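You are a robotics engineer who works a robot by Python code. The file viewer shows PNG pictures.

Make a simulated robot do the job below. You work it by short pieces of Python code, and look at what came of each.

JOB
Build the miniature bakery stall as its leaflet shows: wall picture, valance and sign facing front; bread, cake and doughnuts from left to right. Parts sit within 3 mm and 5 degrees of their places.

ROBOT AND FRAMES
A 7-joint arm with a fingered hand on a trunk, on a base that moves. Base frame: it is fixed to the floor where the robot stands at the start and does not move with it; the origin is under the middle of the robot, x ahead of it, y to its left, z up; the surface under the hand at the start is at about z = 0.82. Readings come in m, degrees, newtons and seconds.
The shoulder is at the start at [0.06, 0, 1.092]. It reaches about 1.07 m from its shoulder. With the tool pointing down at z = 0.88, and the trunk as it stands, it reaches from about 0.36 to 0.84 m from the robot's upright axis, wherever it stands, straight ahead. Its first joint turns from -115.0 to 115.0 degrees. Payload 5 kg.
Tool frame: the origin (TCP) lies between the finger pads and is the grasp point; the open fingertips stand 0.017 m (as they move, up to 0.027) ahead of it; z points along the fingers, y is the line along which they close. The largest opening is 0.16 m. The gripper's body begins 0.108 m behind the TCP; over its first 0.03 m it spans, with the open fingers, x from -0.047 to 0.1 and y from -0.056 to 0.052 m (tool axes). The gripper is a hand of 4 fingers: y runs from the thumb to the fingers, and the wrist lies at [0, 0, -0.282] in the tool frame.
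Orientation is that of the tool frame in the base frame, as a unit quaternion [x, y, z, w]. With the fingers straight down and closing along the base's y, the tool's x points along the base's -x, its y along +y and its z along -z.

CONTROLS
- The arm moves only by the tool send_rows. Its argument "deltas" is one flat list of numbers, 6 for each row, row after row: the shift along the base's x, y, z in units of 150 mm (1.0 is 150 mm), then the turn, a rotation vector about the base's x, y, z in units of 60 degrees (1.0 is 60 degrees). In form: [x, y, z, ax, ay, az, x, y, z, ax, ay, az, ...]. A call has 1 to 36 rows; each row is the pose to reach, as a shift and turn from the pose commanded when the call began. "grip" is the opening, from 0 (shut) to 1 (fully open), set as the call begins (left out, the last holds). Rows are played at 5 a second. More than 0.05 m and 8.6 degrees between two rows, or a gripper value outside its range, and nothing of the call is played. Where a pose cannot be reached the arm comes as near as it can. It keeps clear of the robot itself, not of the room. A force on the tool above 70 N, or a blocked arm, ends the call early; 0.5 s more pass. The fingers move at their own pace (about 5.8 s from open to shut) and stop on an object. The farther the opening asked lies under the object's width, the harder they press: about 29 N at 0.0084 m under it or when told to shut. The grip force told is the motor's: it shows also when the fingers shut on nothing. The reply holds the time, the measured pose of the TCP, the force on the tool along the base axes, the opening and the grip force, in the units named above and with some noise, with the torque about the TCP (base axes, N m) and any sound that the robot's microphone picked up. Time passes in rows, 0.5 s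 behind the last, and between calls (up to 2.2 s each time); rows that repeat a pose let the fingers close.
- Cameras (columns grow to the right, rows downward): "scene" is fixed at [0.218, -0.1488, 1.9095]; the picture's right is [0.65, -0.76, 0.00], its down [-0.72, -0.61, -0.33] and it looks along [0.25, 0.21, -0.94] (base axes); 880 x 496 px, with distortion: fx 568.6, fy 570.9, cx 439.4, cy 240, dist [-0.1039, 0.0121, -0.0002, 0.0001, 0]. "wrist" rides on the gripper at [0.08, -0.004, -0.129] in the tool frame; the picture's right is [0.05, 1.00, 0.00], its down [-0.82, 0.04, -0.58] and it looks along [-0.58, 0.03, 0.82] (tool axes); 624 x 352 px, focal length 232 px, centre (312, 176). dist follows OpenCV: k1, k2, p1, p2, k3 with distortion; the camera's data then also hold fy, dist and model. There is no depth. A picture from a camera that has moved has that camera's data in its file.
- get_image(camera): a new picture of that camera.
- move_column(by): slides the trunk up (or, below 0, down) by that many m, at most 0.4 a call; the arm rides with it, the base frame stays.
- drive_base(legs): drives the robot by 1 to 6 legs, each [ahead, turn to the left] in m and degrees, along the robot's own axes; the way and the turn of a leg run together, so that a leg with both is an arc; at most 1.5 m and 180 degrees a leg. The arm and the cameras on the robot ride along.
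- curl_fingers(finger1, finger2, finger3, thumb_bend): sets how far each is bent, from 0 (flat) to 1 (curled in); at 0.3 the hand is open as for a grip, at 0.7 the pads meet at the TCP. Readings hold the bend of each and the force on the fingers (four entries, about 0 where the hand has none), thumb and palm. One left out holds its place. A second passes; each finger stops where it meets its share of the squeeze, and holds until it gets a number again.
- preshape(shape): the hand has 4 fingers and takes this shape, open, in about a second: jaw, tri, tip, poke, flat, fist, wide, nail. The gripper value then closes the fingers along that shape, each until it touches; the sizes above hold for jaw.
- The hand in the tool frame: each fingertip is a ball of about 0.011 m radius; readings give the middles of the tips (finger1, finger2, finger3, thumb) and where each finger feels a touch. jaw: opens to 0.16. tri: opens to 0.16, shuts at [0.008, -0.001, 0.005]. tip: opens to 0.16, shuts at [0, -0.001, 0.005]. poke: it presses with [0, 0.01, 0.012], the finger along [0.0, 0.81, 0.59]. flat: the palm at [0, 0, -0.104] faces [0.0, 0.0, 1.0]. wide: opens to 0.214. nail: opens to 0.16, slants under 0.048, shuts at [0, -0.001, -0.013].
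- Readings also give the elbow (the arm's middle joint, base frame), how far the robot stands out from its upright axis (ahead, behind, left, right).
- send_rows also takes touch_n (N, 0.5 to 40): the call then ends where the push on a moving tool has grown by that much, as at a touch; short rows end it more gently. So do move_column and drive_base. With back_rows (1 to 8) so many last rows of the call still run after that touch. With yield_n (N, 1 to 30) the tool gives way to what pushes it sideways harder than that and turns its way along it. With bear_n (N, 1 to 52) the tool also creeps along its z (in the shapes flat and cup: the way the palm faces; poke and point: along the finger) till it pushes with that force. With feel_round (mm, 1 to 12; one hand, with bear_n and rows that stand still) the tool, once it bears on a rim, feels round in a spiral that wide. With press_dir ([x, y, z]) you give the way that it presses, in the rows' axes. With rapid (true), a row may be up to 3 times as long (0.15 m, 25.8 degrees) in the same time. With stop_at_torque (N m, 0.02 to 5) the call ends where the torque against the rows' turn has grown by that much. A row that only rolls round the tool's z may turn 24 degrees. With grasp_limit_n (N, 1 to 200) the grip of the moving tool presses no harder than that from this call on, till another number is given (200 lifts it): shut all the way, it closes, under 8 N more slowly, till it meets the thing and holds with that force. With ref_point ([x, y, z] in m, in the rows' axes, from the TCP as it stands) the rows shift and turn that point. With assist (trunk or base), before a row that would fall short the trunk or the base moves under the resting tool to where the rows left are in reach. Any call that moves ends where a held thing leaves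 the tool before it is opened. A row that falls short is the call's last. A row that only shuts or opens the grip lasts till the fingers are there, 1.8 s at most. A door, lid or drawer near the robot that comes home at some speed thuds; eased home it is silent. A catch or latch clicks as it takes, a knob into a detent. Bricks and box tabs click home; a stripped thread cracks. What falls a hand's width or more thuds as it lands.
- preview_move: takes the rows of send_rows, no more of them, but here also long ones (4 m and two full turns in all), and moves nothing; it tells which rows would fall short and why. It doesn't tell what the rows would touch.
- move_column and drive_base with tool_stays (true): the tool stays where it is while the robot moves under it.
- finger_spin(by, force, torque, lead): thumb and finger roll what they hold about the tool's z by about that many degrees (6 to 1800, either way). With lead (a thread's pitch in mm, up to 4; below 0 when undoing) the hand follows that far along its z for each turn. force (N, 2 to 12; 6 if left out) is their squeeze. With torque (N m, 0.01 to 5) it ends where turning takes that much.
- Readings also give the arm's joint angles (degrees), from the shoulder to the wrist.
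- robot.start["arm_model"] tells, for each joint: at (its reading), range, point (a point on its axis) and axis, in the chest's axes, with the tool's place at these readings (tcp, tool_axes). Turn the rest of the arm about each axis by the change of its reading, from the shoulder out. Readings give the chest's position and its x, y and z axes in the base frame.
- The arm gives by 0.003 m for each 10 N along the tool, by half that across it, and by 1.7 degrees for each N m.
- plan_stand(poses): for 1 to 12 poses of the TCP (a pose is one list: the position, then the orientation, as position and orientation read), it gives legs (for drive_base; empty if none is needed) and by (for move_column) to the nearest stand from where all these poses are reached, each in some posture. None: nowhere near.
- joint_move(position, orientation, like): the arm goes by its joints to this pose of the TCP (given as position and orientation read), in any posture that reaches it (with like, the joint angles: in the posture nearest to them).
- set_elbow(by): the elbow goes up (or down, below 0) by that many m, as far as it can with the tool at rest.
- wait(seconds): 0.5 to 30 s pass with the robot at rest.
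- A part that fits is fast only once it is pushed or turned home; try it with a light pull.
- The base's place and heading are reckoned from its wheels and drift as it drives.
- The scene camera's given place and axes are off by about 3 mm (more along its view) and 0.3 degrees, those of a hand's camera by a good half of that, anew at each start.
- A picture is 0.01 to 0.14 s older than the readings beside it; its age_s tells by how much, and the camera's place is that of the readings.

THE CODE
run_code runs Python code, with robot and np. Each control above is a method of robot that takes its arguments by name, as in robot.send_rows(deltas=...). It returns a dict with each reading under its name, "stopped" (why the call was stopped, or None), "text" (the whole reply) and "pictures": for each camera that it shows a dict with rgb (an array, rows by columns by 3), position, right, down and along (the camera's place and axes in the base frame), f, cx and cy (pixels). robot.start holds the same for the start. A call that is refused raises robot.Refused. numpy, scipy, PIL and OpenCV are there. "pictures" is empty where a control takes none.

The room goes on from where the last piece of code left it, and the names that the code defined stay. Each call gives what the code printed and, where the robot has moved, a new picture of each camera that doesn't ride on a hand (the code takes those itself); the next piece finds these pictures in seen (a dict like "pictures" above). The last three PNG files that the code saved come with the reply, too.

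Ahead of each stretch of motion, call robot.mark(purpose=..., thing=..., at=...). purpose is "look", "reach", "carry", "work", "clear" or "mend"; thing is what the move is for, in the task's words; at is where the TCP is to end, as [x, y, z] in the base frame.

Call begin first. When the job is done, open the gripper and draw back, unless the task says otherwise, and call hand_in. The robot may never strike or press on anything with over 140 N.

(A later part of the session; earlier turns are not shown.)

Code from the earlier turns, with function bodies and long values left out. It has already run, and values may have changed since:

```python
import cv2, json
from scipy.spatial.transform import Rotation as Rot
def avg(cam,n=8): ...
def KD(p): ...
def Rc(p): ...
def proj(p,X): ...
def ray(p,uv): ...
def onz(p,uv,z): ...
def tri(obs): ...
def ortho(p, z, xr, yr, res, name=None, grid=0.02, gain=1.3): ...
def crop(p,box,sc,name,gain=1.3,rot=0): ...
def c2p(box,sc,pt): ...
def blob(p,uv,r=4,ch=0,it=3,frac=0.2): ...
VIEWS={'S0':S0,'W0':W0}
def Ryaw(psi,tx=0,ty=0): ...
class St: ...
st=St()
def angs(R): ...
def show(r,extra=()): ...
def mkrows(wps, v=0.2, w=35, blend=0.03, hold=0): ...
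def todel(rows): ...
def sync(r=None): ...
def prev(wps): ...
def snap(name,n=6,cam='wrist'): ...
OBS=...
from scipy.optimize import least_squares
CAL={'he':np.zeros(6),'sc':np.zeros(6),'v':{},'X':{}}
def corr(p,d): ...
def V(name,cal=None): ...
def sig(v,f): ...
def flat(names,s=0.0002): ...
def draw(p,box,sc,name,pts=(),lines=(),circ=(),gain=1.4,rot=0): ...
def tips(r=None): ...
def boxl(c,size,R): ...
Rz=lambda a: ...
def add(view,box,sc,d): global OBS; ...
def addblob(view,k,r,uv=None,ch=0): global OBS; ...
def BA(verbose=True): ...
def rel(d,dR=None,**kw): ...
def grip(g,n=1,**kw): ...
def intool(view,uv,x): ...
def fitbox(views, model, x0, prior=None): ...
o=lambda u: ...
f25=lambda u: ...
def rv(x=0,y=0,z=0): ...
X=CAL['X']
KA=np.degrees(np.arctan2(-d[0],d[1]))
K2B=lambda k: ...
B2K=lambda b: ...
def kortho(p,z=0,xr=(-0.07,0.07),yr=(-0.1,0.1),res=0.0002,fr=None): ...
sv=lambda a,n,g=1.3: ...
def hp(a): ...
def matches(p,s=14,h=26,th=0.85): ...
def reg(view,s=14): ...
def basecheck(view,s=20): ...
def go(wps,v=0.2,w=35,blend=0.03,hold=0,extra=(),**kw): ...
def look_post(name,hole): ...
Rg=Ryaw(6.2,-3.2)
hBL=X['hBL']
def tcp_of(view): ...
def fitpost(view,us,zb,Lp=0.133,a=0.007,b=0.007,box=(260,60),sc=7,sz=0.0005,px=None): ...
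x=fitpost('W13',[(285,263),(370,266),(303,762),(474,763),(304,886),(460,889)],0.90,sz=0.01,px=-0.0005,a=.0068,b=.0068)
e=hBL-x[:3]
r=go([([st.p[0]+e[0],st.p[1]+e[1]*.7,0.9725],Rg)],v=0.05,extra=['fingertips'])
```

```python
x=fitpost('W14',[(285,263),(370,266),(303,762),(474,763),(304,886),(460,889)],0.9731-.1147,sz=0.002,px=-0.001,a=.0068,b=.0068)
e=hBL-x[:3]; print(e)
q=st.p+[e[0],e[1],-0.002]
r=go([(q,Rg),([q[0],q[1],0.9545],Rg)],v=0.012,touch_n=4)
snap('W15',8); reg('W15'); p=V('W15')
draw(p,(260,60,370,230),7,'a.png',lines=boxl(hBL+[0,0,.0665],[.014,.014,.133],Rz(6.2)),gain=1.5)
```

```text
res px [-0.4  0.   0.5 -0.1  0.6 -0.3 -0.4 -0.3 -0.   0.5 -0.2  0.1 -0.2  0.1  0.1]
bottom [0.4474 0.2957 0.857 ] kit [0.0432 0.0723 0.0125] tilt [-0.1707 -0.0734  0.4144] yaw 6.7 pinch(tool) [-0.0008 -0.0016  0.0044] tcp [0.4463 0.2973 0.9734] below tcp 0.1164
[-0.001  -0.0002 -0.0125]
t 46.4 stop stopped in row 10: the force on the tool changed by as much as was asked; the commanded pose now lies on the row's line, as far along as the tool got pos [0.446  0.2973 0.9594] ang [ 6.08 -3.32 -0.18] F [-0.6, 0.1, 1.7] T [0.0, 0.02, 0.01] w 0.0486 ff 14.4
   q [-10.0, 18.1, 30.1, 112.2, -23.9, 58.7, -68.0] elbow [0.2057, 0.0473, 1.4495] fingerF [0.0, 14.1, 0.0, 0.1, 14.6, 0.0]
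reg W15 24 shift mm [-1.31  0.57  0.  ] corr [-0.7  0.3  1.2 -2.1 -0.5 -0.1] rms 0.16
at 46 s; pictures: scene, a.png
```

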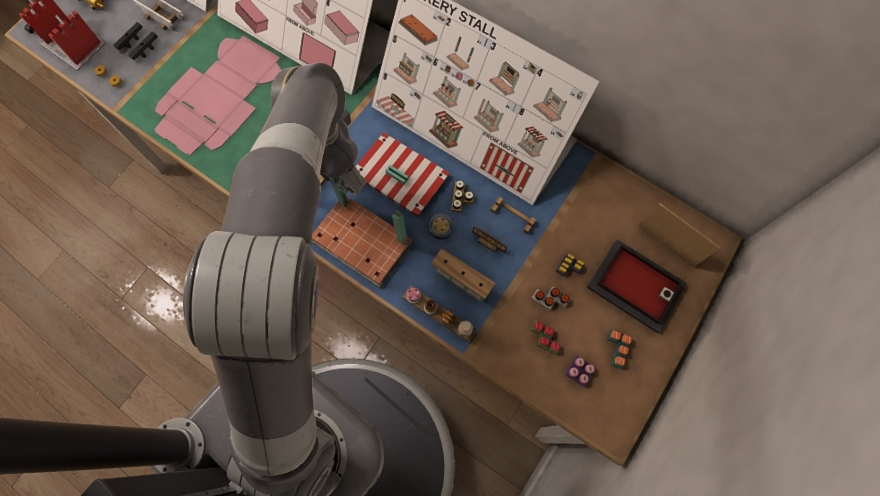

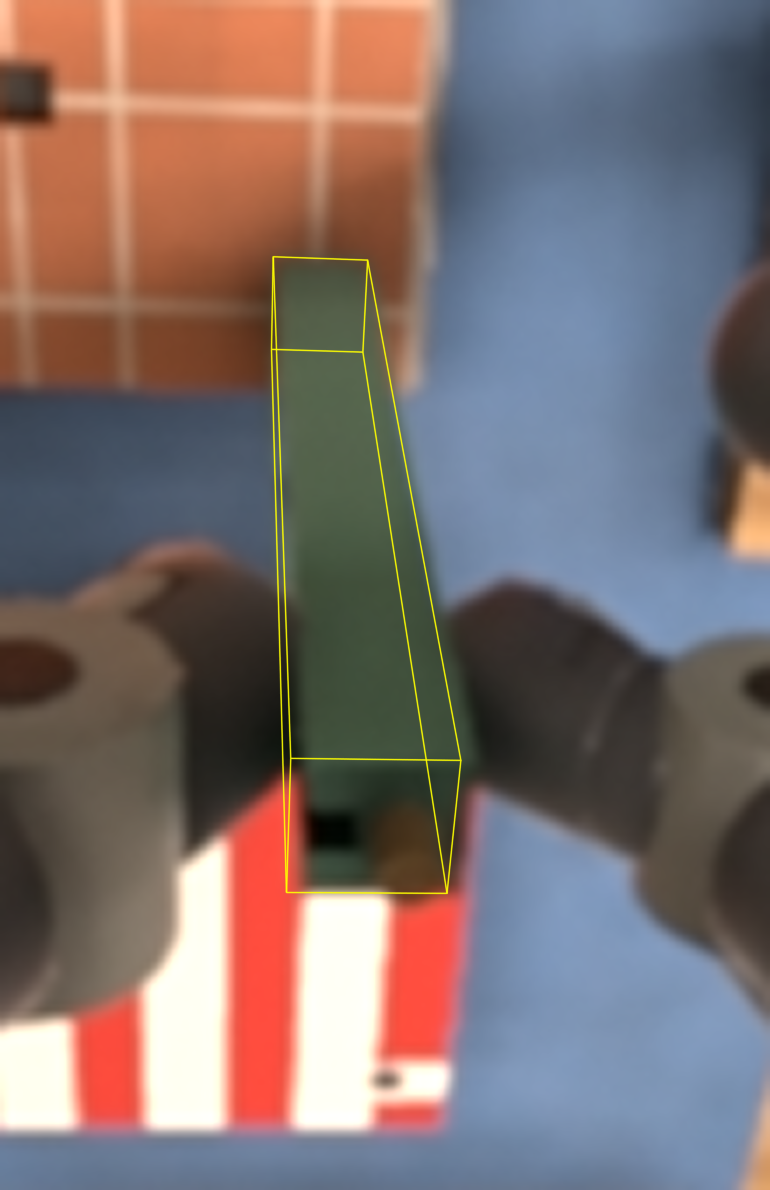

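```python
robot.mark(purpose='clear',thing='left back post (green)',at=[0.446,0.297,1.04])
r=robot.curl_fingers(finger2=0.6,thumb_bend=0.58); show(r,['fingertips','bend','touch'])
if max(r['finger forces'])<1:
    r=go([([st.p[0],st.p[1],1.04],Ryaw(6.2,-2))],v=0.1)
snap('W16',8); reg('W16'); snap('S16',12,'scene'); basecheck('S16')
LP=boxl(hBL+[0,0,.0665],[.014,.014,.133],Rz(6.2))+boxl(X['hBR']+[0,0,.0665],[.014,.014,.133],Rz(6.2))
draw(V('W16'),(100,40,360,190),6,'a.png',lines=LP,gain=1.6)
for k,a,b in [('BL',(638.9,225.6),(89.5,198.9)),('BR',(694.6,266.1),(36.5,196.5)),('TL',(658.9,202.7),(48.9,234.9))]: print(k,tri([(V('S0'),a),(V('W0'),b)]))
print(onz(V('S0'),[(658.9,202.7),(719.6,247.7)],0.945),onz(V('S0'),[(638.9,225.6),(694.6,266.1)],0.8245))
crop(VIEWS['S16'],(560,120,880,420),4,'b.png',1.6)
```

```text
t 47.6 stop None pos [0.446  0.2973 0.9591] ang [ 6.08 -3.32 -0.18] F [0.0, 0.4, -0.3] T [0.01, -0.03, 0.02] w 0.0596 ff 0.1
   q [-10.0, 18.2, 30.1, 112.2, -23.9, 58.7, -68.0] elbow [0.2057, 0.0473, 1.4495] fingerF [0.0, 0.1, 0.1, 0.0, 0.0, 0.0]
   fingertips [[0.0304, 0.0302, 0.0098], [-0.0004, 0.0295, 0.0058], [-0.0303, 0.038, 0.0126], [-0.0002, -0.0371, 0.0042]]
   bend [0.59, 0.61, 0.55, 0.57]
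   touch None
t 49.3 stop None pos [0.445  0.2957 1.0401] ang [ 6.2  -2.06 -0.11] F [0.1, 0.5, -0.7] T [-0.02, -0.02, 0.01] w 0.0561 ff 0.0
   q [-9.3, 12.5, 31.0, 106.1, -25.7, 72.9, -74.4] elbow [0.1711, 0.0408, 1.4656] fingerF [0.1, 0.0, 0.0, 0.0, 0.0, 0.0]
reg W16 28 shift mm [ 0.83 -0.2   0.  ] corr [ 0.1 -0.1 -0.4  2.2  1.4 -1.2] rms 0.11
base S16 29 shift mm [ 0. -0.] deg -0.0
BL (array([ 0.808 , -0.1986,  0.8286]), [array([ 0., -0.]), array([-0., -0.])])
BR (array([ 0.8127, -0.3383,  0.8228]), [array([-0.1,  0.2]), array([0.1, 0.1])])
TL (array([ 0.81  , -0.1976,  0.9441]), [array([ 0. , -0.1]), array([-0. , -0.1])])
[[ 0.8091 -0.1976  0.945 ]
 [ 0.8085 -0.3357  0.945 ]] [[ 0.8102 -0.1988  0.8245]
 [ 0.8122 -0.338   0.8245]]
at 49 s; pictures: scene, a.png, b.png
```

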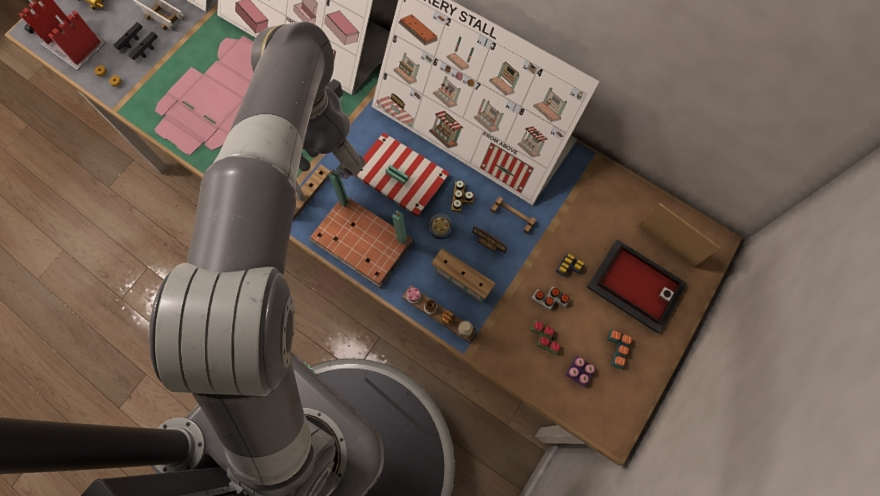

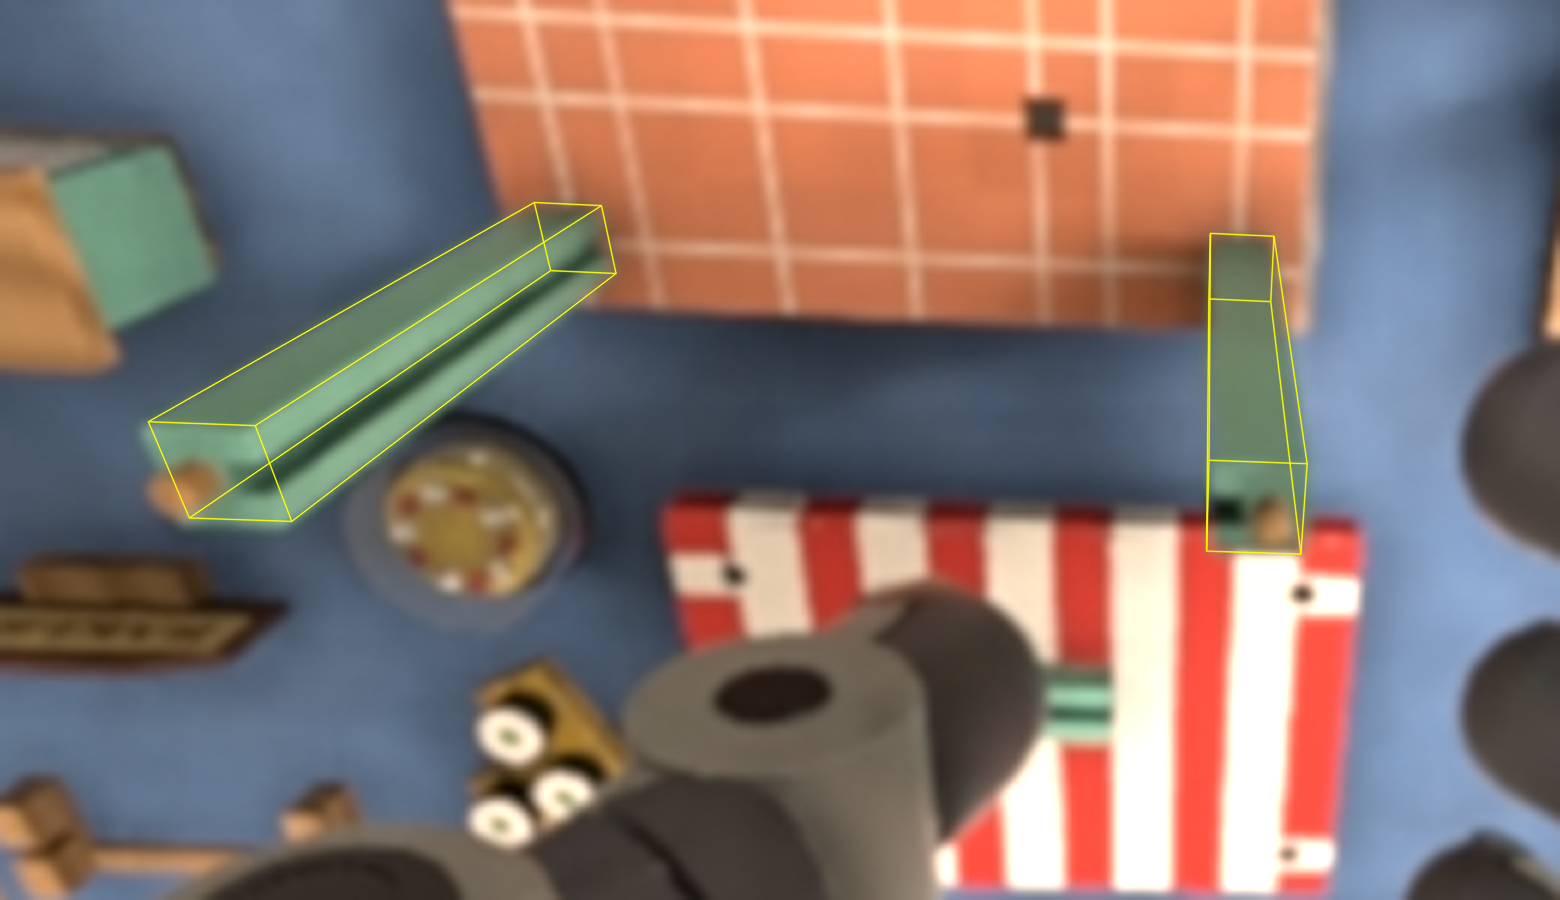

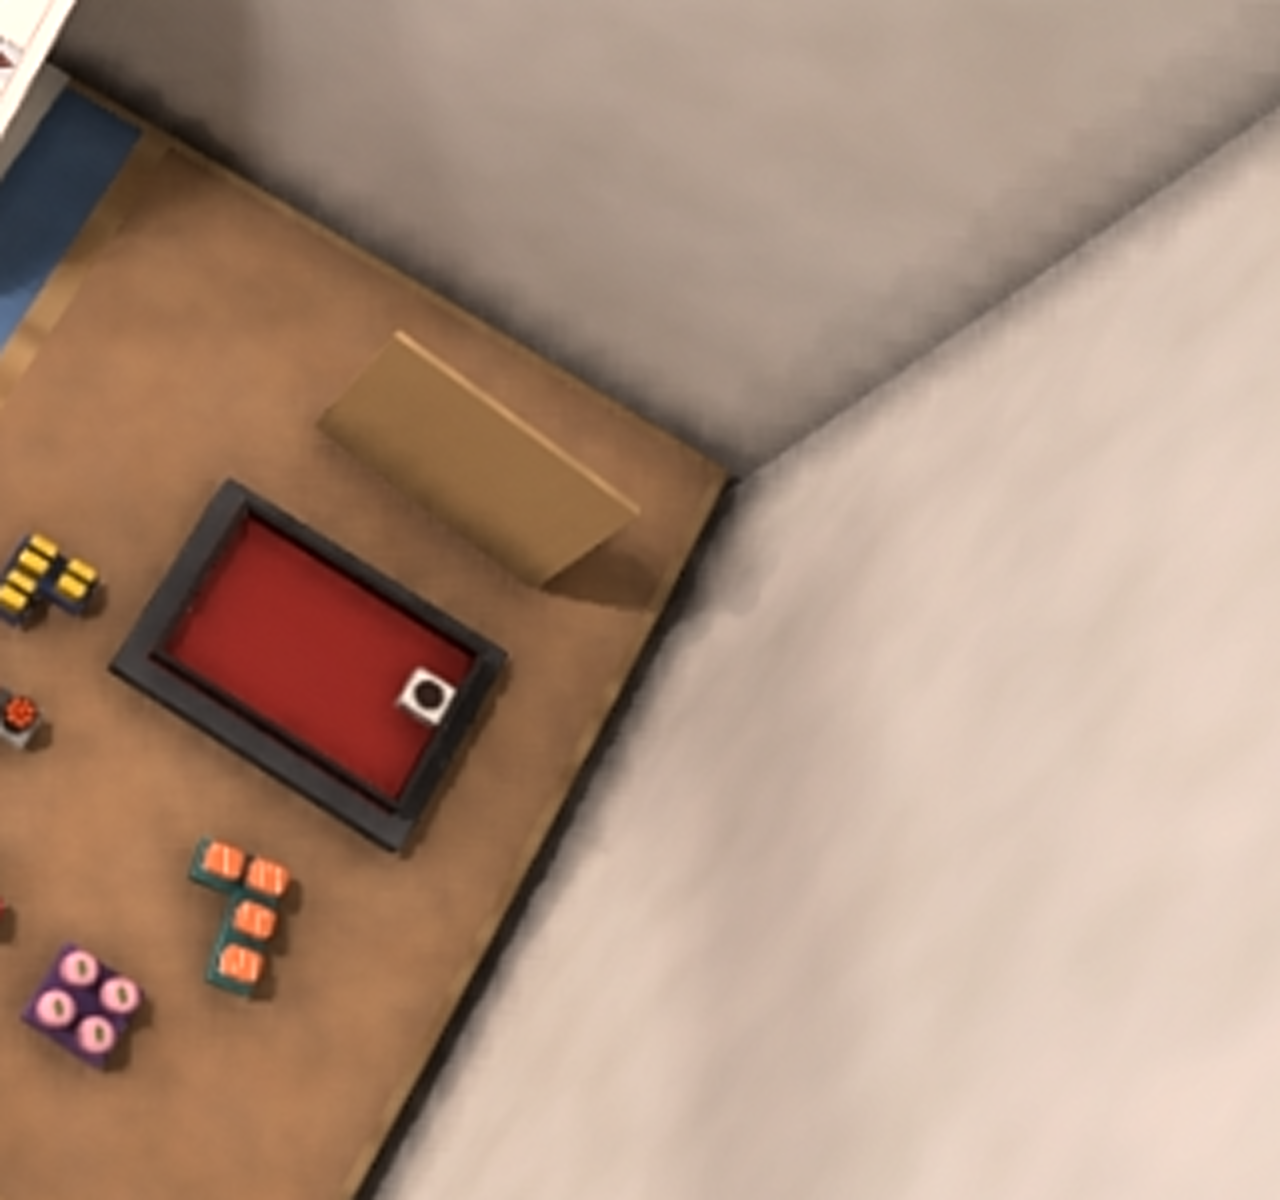

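```python
print('corner',onz(V('S0'),[c2p((560,120),4,u) for u in [(728,478),(355,1190),(70,80)]],0.823))
print('leaflet bottom',onz(V('S0'),[(533,205),(372,106)],0.825))
print('leaflet top',tri([(V('S0'),(599,81)),(V('W0'),(100,317))]), onz(V('S0'),[(599,81)],1.0),onz(V('S0'),[(599,81)],1.05),onz(V('W0'),[(347,312)],1.0),onz(V('W0'),[(347,312)],1.05))
def prevp(wps):
    d=[]; 
    for p_,R_ in wps: d+=list((np.array(p_)-st.p)/0.15)+list(np.degrees((R_*st.R.inv()).as_rotvec())/60)
    print(robot.preview_move(deltas=[float(v) for v in d])['text'])
prevp([([0.6,-0.1,1.04],Ryaw(-60)),([0.81,-0.268,0.98],Ryaw(-90,-4)),([0.81,-0.268,0.925],Ryaw(-90,-4))])
prevp([([0.52,0.1,1.04],Ryaw(-120)),([0.6,-0.1,1.04],Ryaw(-220)),([0.81,-0.268,0.98],Ryaw(-270,-4)),([0.81,-0.268,0.925],Ryaw(-270,-4))])
prevp([([0.454,0.224,1.1],Ryaw(96.2,-4)),([0.454,0.224,0.94],Ryaw(96.2,-4))])
prevp([([0.454,0.224,1.1],Ryaw(-83.8,-4)),([0.454,0.224,0.94],Ryaw(-83.8,-4))])
```

```text
corner [[ 0.931  -0.3866  0.823 ]
 [ 0.5021 -0.4294  0.823 ]
 [ 0.8917  0.0185  0.823 ]]
leaflet bottom [[ 0.7022 -0.0009  0.825 ]
 [ 0.6611  0.4192  0.825 ]]
leaflet top (array([0.8379, 0.0104, 1.0973]), [array([-0.2,  3. ]), array([1.1, 2.7])]) [[0.9174 0.0331 1.    ]] [[0.8793 0.023  1.05  ]] [[1.002  0.4719 1.    ]] [[0.8919 0.4503 1.05  ]]
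would fall short: row 2, 3 (row 2: the arm is stretched; short by 0.014 m and 1.0 degrees; another posture of the arm reaches the last pose; with assist the robot looks for a place from which the rows are in reach)
fingertips at the last pose, as now bent (base frame): [[0.837, -0.238, 0.92], [0.84, -0.268, 0.921], [0.837, -0.298, 0.921], [0.772, -0.268, 0.918]]
would fall short: row 2, 3, 4 (row 2: joint 7 at its end (1 is at the shoulder); short by 0.045 m and 56.0 degrees; no clear posture reaches the last pose from here; it does with the base 0.1 m ahead and 0.0 to the left and the trunk moved by 0.15; it does with the tool turned by [0.0, -30.0, 0.0] degrees about the base axes; with assist the robot looks for a place from which the rows are in reach)
fingertips at the last pose, as now bent (base frame): [[0.782, -0.298, 0.92], [0.779, -0.268, 0.921], [0.782, -0.238, 0.921], [0.847, -0.268, 0.918]]
every row is in reach
fingertips at the last pose, as now bent (base frame): [[0.429, 0.191, 0.935], [0.423, 0.22, 0.936], [0.423, 0.251, 0.936], [0.491, 0.228, 0.933]]
every row is in reach
fingertips at the last pose, as now bent (base frame): [[0.477, 0.256, 0.935], [0.484, 0.227, 0.936], [0.484, 0.197, 0.936], [0.416, 0.22, 0.933]]
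at 49 s; pictures: scene
```

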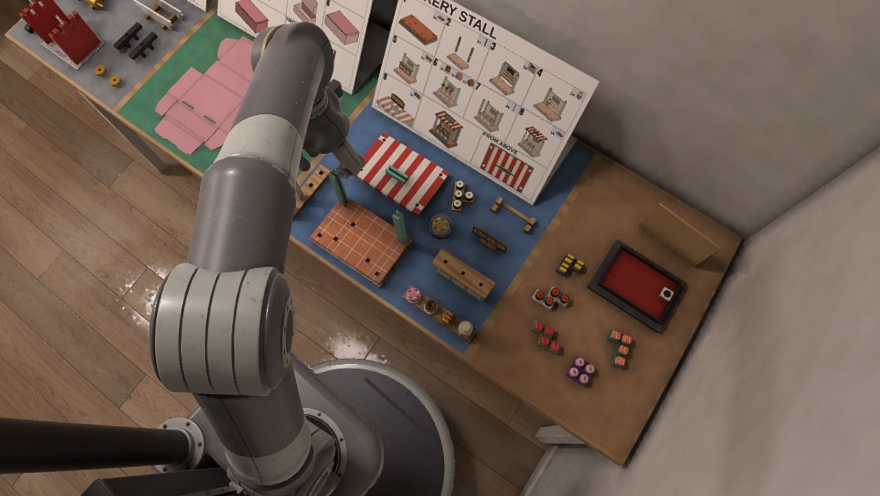

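```python
robot.mark(purpose='reach',thing='wall with the picture',at=[0.8105,-0.261,0.925])
r=robot.move_column(by=0.1); show(r,['chest position']); st.p=st.p+[0,0,0.1]
r=robot.preshape(shape='jaw'); show(r,['fingertips'])
Rw=Ryaw(-89.5,-4,-6)
wps=[([0.66,-0.09,1.06],Ryaw(-55,-3,-4)),([0.808,-0.261,1.005],Rw),([0.8115,-0.261,0.985],Rw)]
t=robot.preview_move(deltas=todel([(np.array(a),b) for a,b in wps+[([0.8115,-0.261,0.92],Rw)]]))['text']; print(t)
if t.startswith('every'):
    r=go(wps,v=[0.17,0.14,0.05],grip=0.04/0.16,extra=['fingertips'])
    snap('W17',10); crop(VIEWS['W17'],(0,0,624,352),2.5,'a.png',1.6)
    print(seen['scene']['position'],robot.get_image(camera='scene')['pictures']['scene']['position'])
```

```text
t 51.0 stop None pos [0.447  0.2982 1.1396] ang [ 6.19 -1.95  0.01] F [0.4, 0.0, 0.2] T [-0.05, 0.0, 0.0] w 0.0561 ff 0.0
   q [-9.5, 12.6, 30.8, 106.1, -25.7, 72.8, -74.2] elbow [0.1727, 0.0377, 1.5636] fingerF [0.0, 0.0, 0.0, 0.0, 0.1, 0.1]
   chest position [0.0001, 0.0009, 1.1919]
t 51.9 stop None pos [0.4471 0.2982 1.14  ] ang [ 6.19 -1.95  0.01] F [0.8, 0.4, 0.8] T [-0.02, -0.01, 0.0] w 0.1575 ff 0.2
   q [-9.5, 12.6, 30.8, 106.1, -25.7, 72.8, -74.3] elbow [0.1728, 0.0379, 1.5622] fingerF [0.1, 0.1, 0.1, 0.0, 0.0, 0.0]
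   fingertips [[0.0296, 0.0864, 0.0074], [-0.0001, 0.0855, 0.0076], [-0.0308, 0.0855, 0.0081], [0.0005, -0.0894, 0.0053]]
every row is in reach
fingertips at the last pose, as now bent (base frame): [[0.897, -0.231, 0.915], [0.896, -0.261, 0.918], [0.895, -0.291, 0.921], [0.723, -0.263, 0.908]]
t 57.5 stop None pos [ 0.8103 -0.261   0.9841] ang [-89.55  -4.03  -5.86] F [0.2, 0.2, -0.1] T [0.03, -0.05, -0.03] w 0.0399 ff 0.0
   q [16.2, 68.1, -5.0, 33.1, -25.0, 87.1, -43.6] elbow [0.417, -0.1085, 1.2996] fingerF [0.0, 0.0, 0.0, 0.0, 0.0, 0.0]
   fingertips [[0.0296, 0.0304, 0.007], [0.0002, 0.0301, 0.0062], [-0.0299, 0.03, 0.0057], [0.0006, -0.033, 0.0042]]
[ 0.218  -0.1488  1.9095] [ 0.218  -0.1488  1.9095]
at 58 s; pictures: scene, a.png
```

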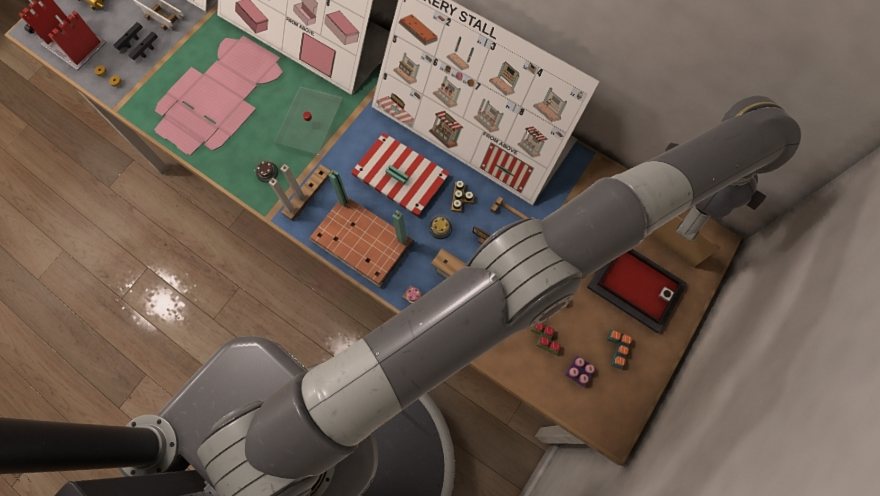

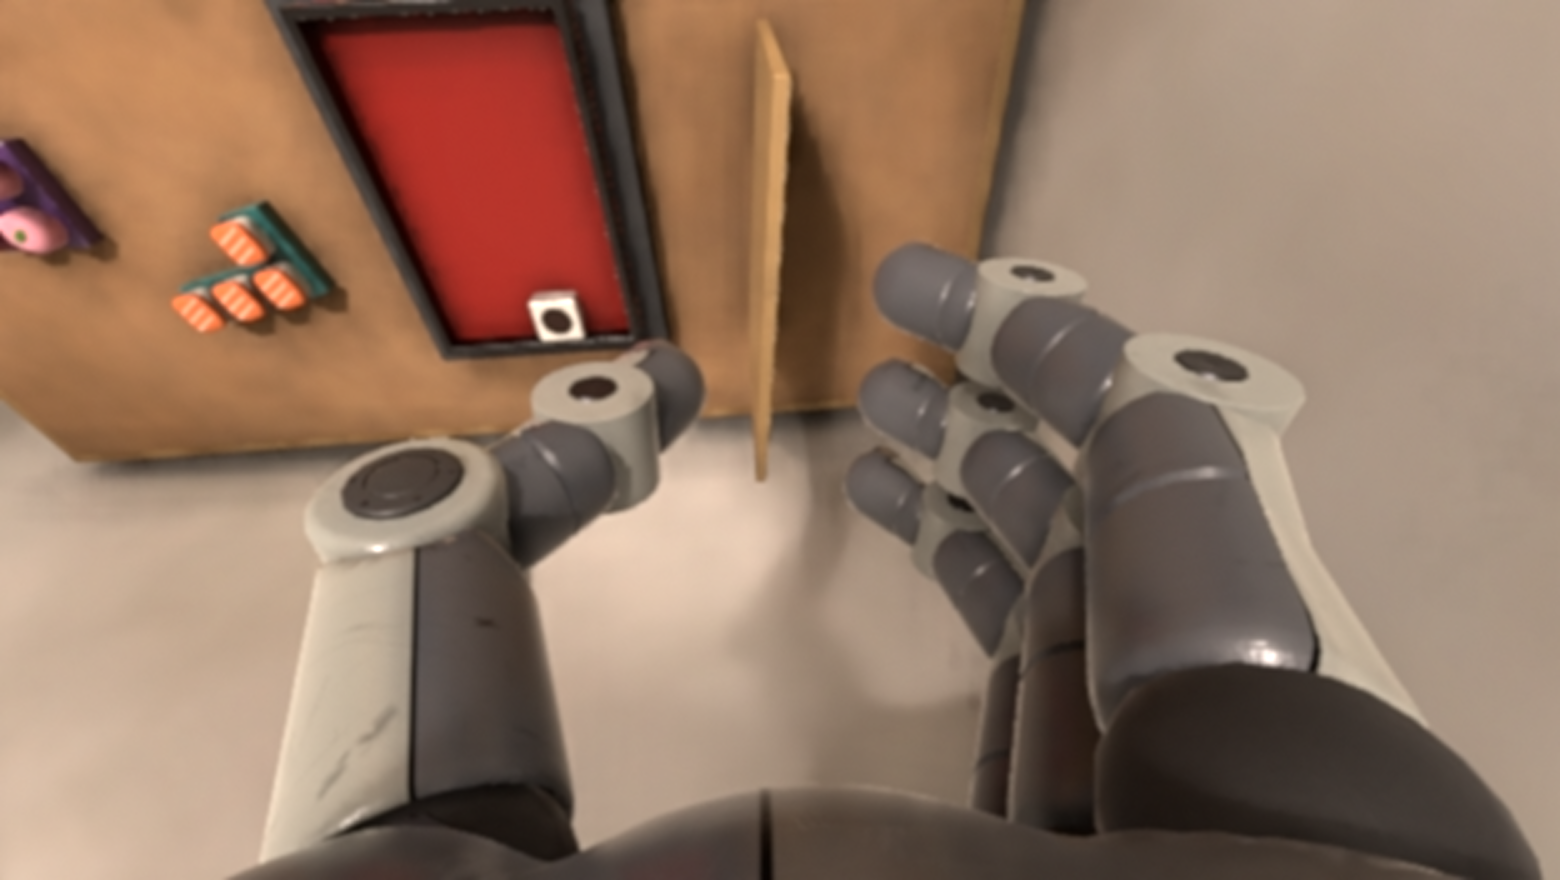

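```python
p=V('W17')
wl=lambda c,R:boxl(c,[.003,.139,.119],R)
draw(p,(280,0,340,200),7,'a.png',lines=wl([0.8105,-0.268,0.8845],Rz(0.5)),gain=1.5)
crop(p,(280,0,340,200),7,'b.png',1.5)
```

```text
at 58 s; pictures: a.png, b.png
```

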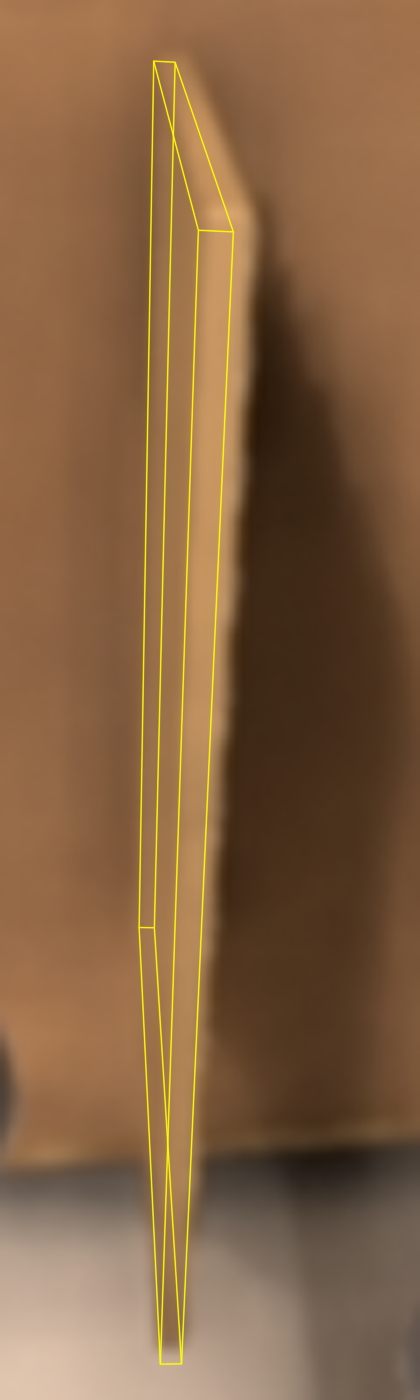

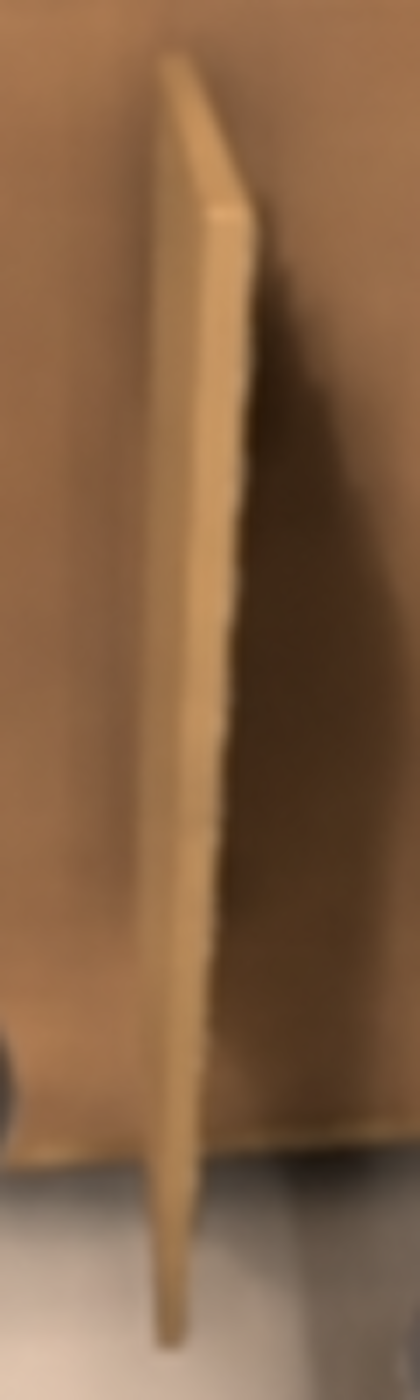

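```python
o=lambda u:c2p((280,0),7,u)
TL=tri([(p,o((229,208))),(V('S0'),(659.2,202.7)),(V('W0'),(48.9,234.9))]); TR=tri([(p,o((169,1347))),(V('S0'),(719.6,247.7))]); BLw=tri([(p,o((174,54))),(V('S0'),(639.2,225.1)),(V('W0'),(89.5,198.9))])
print(TL,TR,BLw,sep='\n'); zt=0.944
a_,b_=onz(p,[o((229,208)),o((169,1347))],zt); print(a_,b_,np.linalg.norm(a_-b_),onz(p,[o((206,208)),o((252,210))],zt))
wc=(a_+b_)/2; d=a_-b_; wa=np.degrees(np.arctan2(-d[0],d[1])); print(wc,wa)
Rw=Ryaw(-90+wa,-4,-6); 
# keep the tool's x axis in the wall's plane
xa=Rw.apply([1,0,0]); Rw=Rz(wa-np.degrees(np.arctan2(-xa[0],xa[1])))*Rw
gw=np.array([wc[0],wc[1]+0.005,zt-0.024])-Rw.apply([0,-0.001,0.005]); print(gw,angs(Rw))
r=go([([gw[0],gw[1],0.968],Rw),(gw,Rw)],v=0.05,grip=0.026/0.16,extra=['fingertips'])
print(tips())
snap('W18',8); draw(V('W18'),(230,0,400,260),5,'a.png',lines=wl(wc-[0,0,.0595],Rz(wa)),gain=1.5)
```

```text
(array([ 0.8106, -0.1976,  0.9438]), [array([-0.7,  1.5]), array([-0.1, -0.3]), array([ 0.3, -0. ])])
(array([ 0.8108, -0.3365,  0.9415]), [array([-0.1, -0.1]), array([ 0.1, -0. ])])
(array([ 0.8099, -0.1984,  0.8279]), [array([-1.3,  1.3]), array([ 0. , -0.1]), array([0.6, 0.3])])
[ 0.811  -0.1968  0.944 ] [ 0.8108 -0.3342  0.944 ] 0.13738150527507492 [[ 0.809  -0.1969  0.944 ]
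 [ 0.8129 -0.1968  0.944 ]]
[ 0.8109 -0.2655  0.944 ] -0.07571031051088442
[ 0.8115 -0.26    0.925 ] [-89.6557  -3.989   -6.0073]
t 59.4 stop None pos [ 0.8119 -0.2595  0.9249] ang [-89.55  -4.03  -5.86] F [-0.9, 0.5, -0.3] T [0.0, 0.02, 0.0] w 0.0256 ff 0.0
   q [16.3, 71.1, -4.2, 35.8, -23.1, 79.8, -40.2] elbow [0.423, -0.1086, 1.2792] fingerF [0.0, 0.0, 0.0, 0.0, 0.1, 0.1]
   fingertips [[0.0306, 0.0233, 0.0058], [0.0003, 0.0233, 0.0066], [-0.0301, 0.0245, 0.0071], [0.0002, -0.0258, 0.0039]]
[[ 0.8355 -0.2295  0.9177]
 [ 0.8356 -0.2597  0.92  ]
 [ 0.8369 -0.29    0.9226]
 [ 0.7864 -0.2599  0.9192]]
at 59 s; pictures: scene, a.png
```

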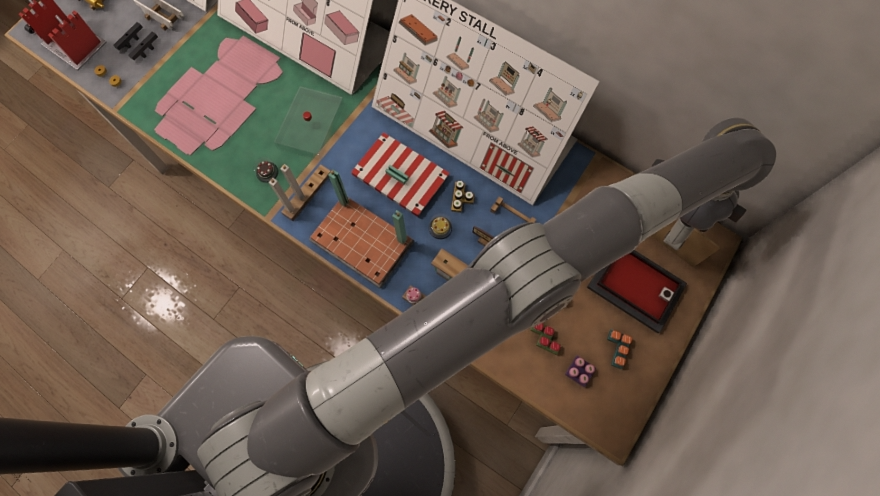

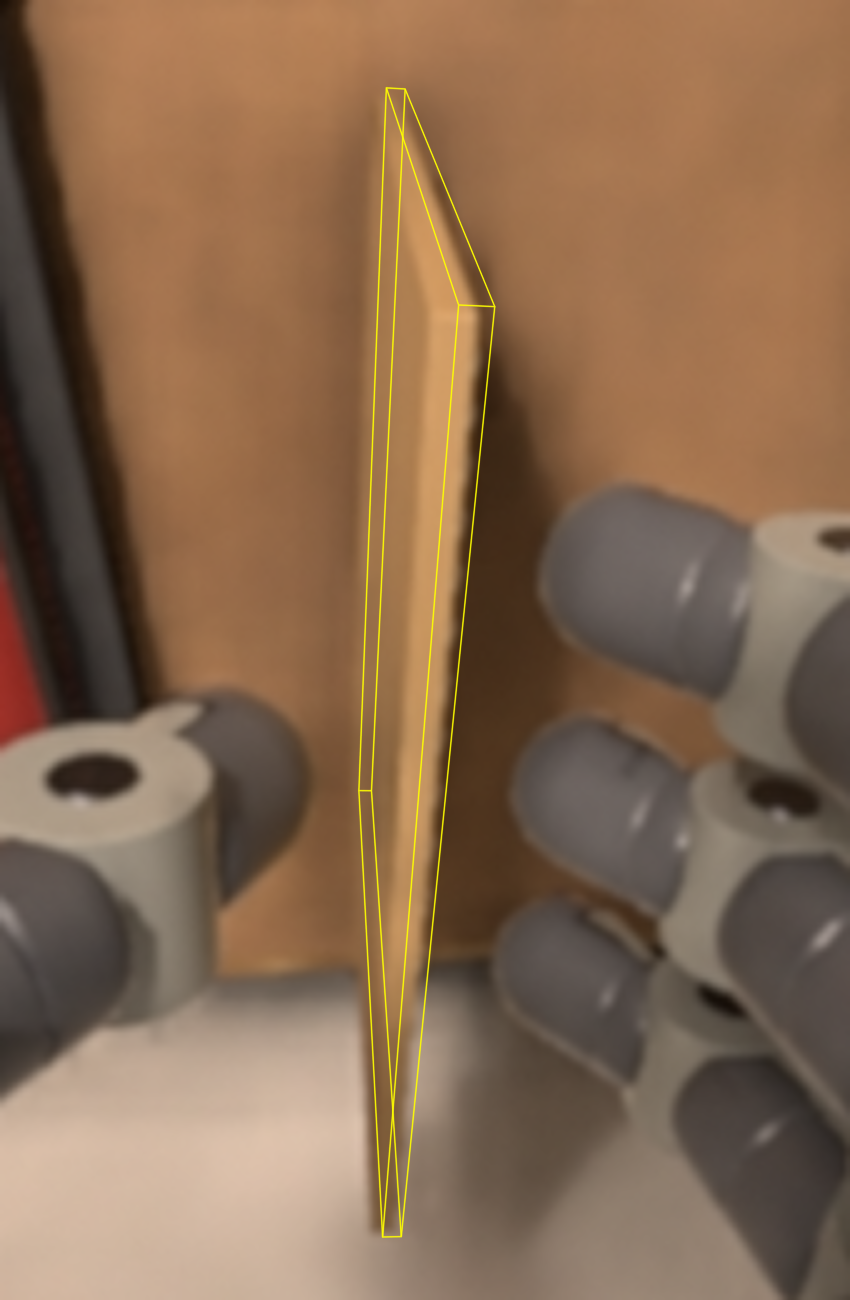

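```python
r=grip(0,1,grasp_limit_n=20); print(r.get('touch'))
snap('W19',8)
robot.mark(purpose='carry',thing='wall with the picture',at=[0.454,0.219,0.945])
if r['finger_force']>5:
    r=go([(st.p+[-0.003,0.001,0.03],Rw),(st.p+[-0.04,0.02,0.085],Rw)],v=[0.05,0.1],extra=['fingertips','touch'])
snap('W20',8)
a=[VIEWS[n]['rgbf'][0:260,250:380] for n in ('W18','W19','W20')]
sv(cv2.resize(np.hstack(a),None,fx=4,fy=4,interpolation=cv2.INTER_CUBIC),'a.png',1.5)
```

```text
t 61.1 stop None pos [ 0.812  -0.2595  0.925 ] ang [-89.55  -4.03  -5.86] F [-0.4, -0.6, 0.3] T [0.02, 0.02, 0.0] w 0.0009 ff 20.3
   q [16.3, 71.1, -4.2, 35.8, -23.0, 79.7, -40.2] elbow [0.4219, -0.1088, 1.2795] fingerF [5.2, 6.4, 5.6, 0.1, 17.1, 0.0]
   fingertips [[0.0295, 0.0099, 0.006], [-0.0002, 0.0089, 0.0059], [-0.0299, 0.0083, 0.0055], [0.0001, -0.0127, 0.0039]]
[[0.0303, 0.0007, 0.0049], [0.0001, 0.0005, 0.0053], [-0.0308, 0.0, 0.0053], [0.0, -0.0038, 0.0049]]
t 63.2 stop None pos [ 0.7711 -0.2403  1.0104] ang [-89.63  -4.12  -5.77] F [0.3, 0.5, -1.7] T [-0.02, 0.03, -0.01] w 0.0009 ff 20.2
   q [15.0, 54.7, -4.3, 55.0, -22.3, 76.2, -38.7] elbow [0.3852, -0.0917, 1.3833] fingerF [5.3, 5.9, 5.6, 0.0, 16.8, 0.1]
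   fingertips [[0.0294, 0.0092, 0.0067], [-0.0002, 0.0089, 0.0059], [-0.0299, 0.0083, 0.0055], [-0.0001, -0.0131, 0.0024]]
   touch [[0.0313, 0.0008, 0.0051], [0.0, -0.0003, 0.0056], [-0.03, 0.0, 0.0052], [0.0007, -0.0039, 0.0049]]
at 63 s; pictures: scene, a.png
```

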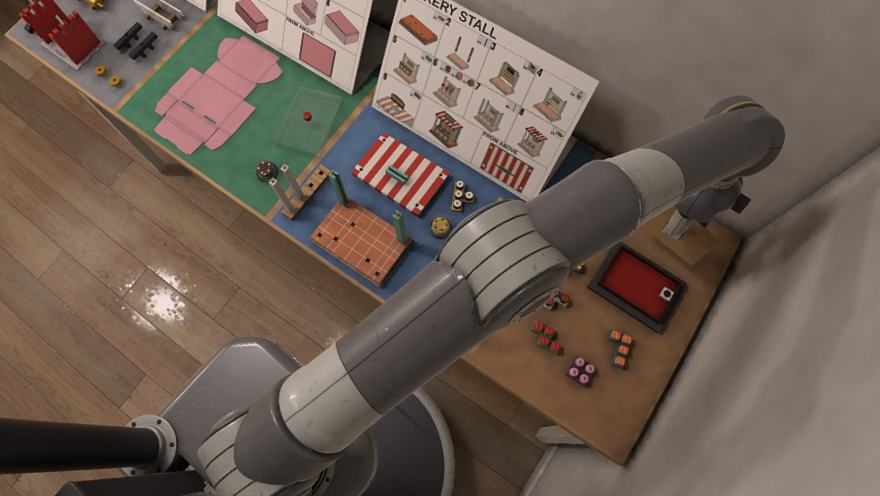

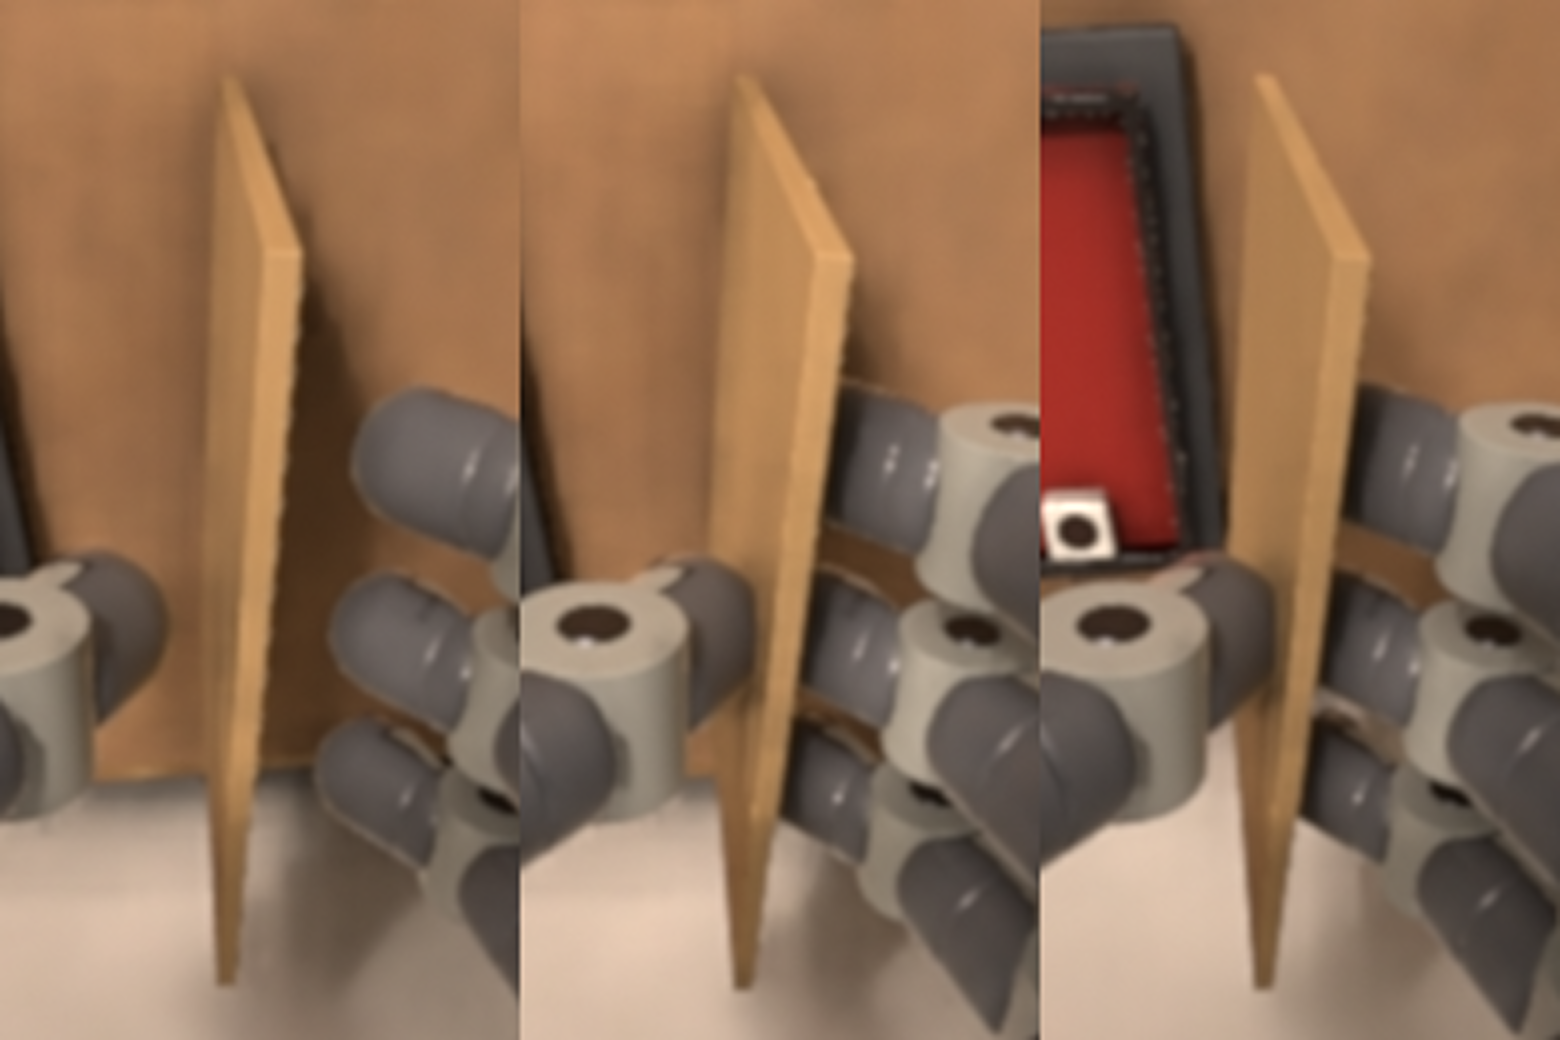

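```python
WW,WH,WT=0.138,0.119,0.0035
def fitwall(view,box,sc,nb,nt,ft,be=None,prior=None):
    # wall frame: origin bottom middle; x toward the camera end, y toward the fingers, z down (as the tool)
    t,R=tcp_of(view); p=V(view); o=lambda u:np.array(c2p(box,sc,u))
    def res(x):
        Rr=Rot.from_rotvec(x[3:]); Tt=lambda m:t+R.apply(x[:3]+Rr.apply(m))
        r=list(((proj(p,Tt([(WW/2,0,0),(WW/2,0,-WH),(-WW/2,0,-WH)]))-[o(nb),o(nt),o(ft)])/0.3).ravel())
        if be:
            a,b=proj(p,Tt([(WW/2,-WT/2,0),(-WW/2,-WT/2,0)])); n=np.array([b[1]-a[1],a[0]-b[0]]); r.append((o(be)-a)@n/np.linalg.norm(n)/0.3)
        r.append(Rr.inv().apply(np.array([0,-0.0018,0.005])-x[:3])[1]/0.001)
        r+=list((x-prior)[[0,2,4]]/[0.002,0.002,0.01])
        return r
    s=least_squares(res,prior,x_scale=1e-3); print('res',np.round(s.fun,1),'in tool',s.x[:3],np.degrees(s.x[3:])); return s.x
Rwall0=Ryaw(-90+wa); pr=np.r_[Rw.inv().apply(wc-[0,0,WH]-gw),(Rw.inv()*Rwall0).as_rotvec()]; print(pr[:3],np.degrees(pr[3:]))
x18=fitwall('W18',(250,0),4,(229,76),(284,251),(227,985),None,pr)
xw=fitwall('W20',(250,0),4,(226,74),(312,257),(223,989),(192,530),pr)
def wallpose(z,xw,dk=(0,0),roll=0):
    Rt=Ryaw(90+KA,0,roll)*Rot.from_rotvec(xw[3:]).inv(); return K2B([0.0422+dk[0],dk[1],z])-Rt.apply(xw[:3]),Rt
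pA,RA=wallpose(0.150,xw); print(pA,angs(RA))
wps=[([0.62,-0.10,1.10],Rz(-95)*RA),([0.48,0.17,1.125],Rz(-15)*RA),(pA+[0,0,0.018],RA),(pA,RA)]
rows=mkrows(wps,v=[0.15,0.15,0.08,0.04],w=41); print(len(rows))
print(robot.preview_move(deltas=todel([(np.array(a),b) for a,b in wps+[wallpose(0,xw)]]))['text'])
```

```text
[ 0.0049 -0.0076  0.0998] [4.011  5.9927 0.21  ]
res [ 0.  -0.1  0.   0.   0.1  0.   0.9 -0.6  0.4 -0.4] in tool [ 0.0037 -0.0093  0.1006] [3.9275 5.7882 0.1599]
res [-0.4 -0.1  0.1  0.  -0.3 -0.  -0.6 -0.3 -0.1  0.1 -0.3] in tool [ 0.0048 -0.0112  0.1   ] [5.8376 5.8325 1.4642]
[0.454  0.218  1.0951] [97.9662 -5.7469 -5.9215]
29
every row is in reach
fingertips at the last pose, as now bent (base frame): [[0.448, 0.187, 0.937], [0.444, 0.217, 0.94], [0.441, 0.247, 0.943], [0.466, 0.22, 0.941]]
at 63 s; pictures: scene
```

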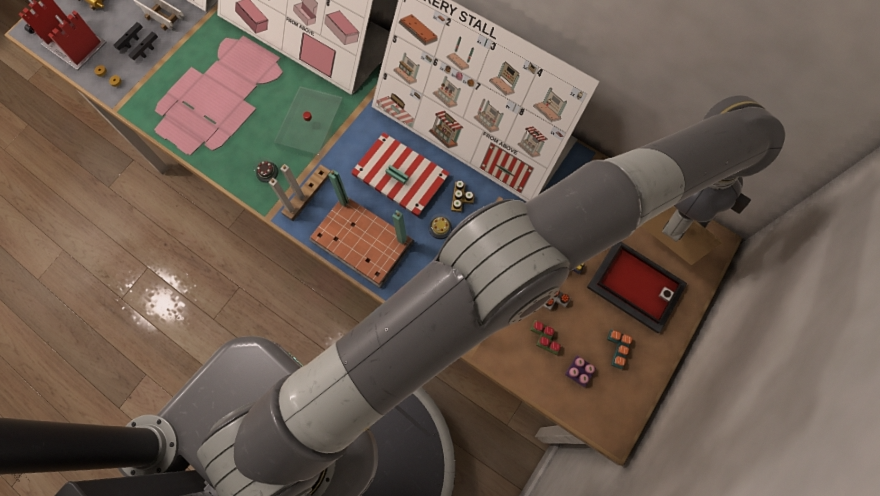

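```python
r=go(wps,v=[0.15,0.15,0.08,0.04],w=40,extra=['fingertips','touch'])
snap('W21',12); reg('W21'); snap('S21',10,'scene'); basecheck('S21')
def wall_lines(view,xw):
    t,R=tcp_of(view); Rr=R*Rot.from_rotvec(xw[3:]); b=t+R.apply(xw[:3])
    return boxl(b+Rr.apply([0,0,-WH/2]),[WW,WT,WH],Rr),b,Rr
Lw,b,Rr=wall_lines('W21',xw)
crop(VIEWS['W21'],(0,0,624,352),2.5,'a.png',1.4)
a=VIEWS['W21']['rgbf'][0:260,250:380]
draw(V('W21'),(250,0,380,260),5,'b.png',lines=Lw+LP)
crop(VIEWS['S21'],(290,80,450,260),6,'c.png',1.6)
```

```text
t 69.6 stop None pos [0.454  0.219  1.0944] ang [97.95 -5.93 -5.94] F [0.6, 0.3, -0.5] T [-0.03, 0.0, 0.03] w 0.0009 ff 20.0
   q [23.1, 19.7, 55.6, 112.0, -29.1, 70.5, -170.7] elbow [0.2111, -0.0281, 1.5517] fingerF [5.0, 6.4, 5.5, 0.0, 16.9, 0.1]
   fingertips [[0.0298, 0.0103, 0.006], [-0.0002, 0.0089, 0.0059], [-0.0299, 0.0083, 0.0055], [-0.0001, -0.0131, 0.0024]]
   touch [[0.0306, 0.0011, 0.0047], [0.0002, -0.0003, 0.004], [-0.0304, 0.0001, 0.0052], [-0.0003, -0.0041, 0.0049]]
reg W21 14 shift mm [-1.1   1.17  0.  ] corr [-0.3 -0.2 -0.1  2.3 -1.  -2. ] rms 0.09
base S21 9 shift mm [ 0.02 -0.  ] deg -0.01
at 70 s; pictures: scene, a.png, b.png, c.png
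```

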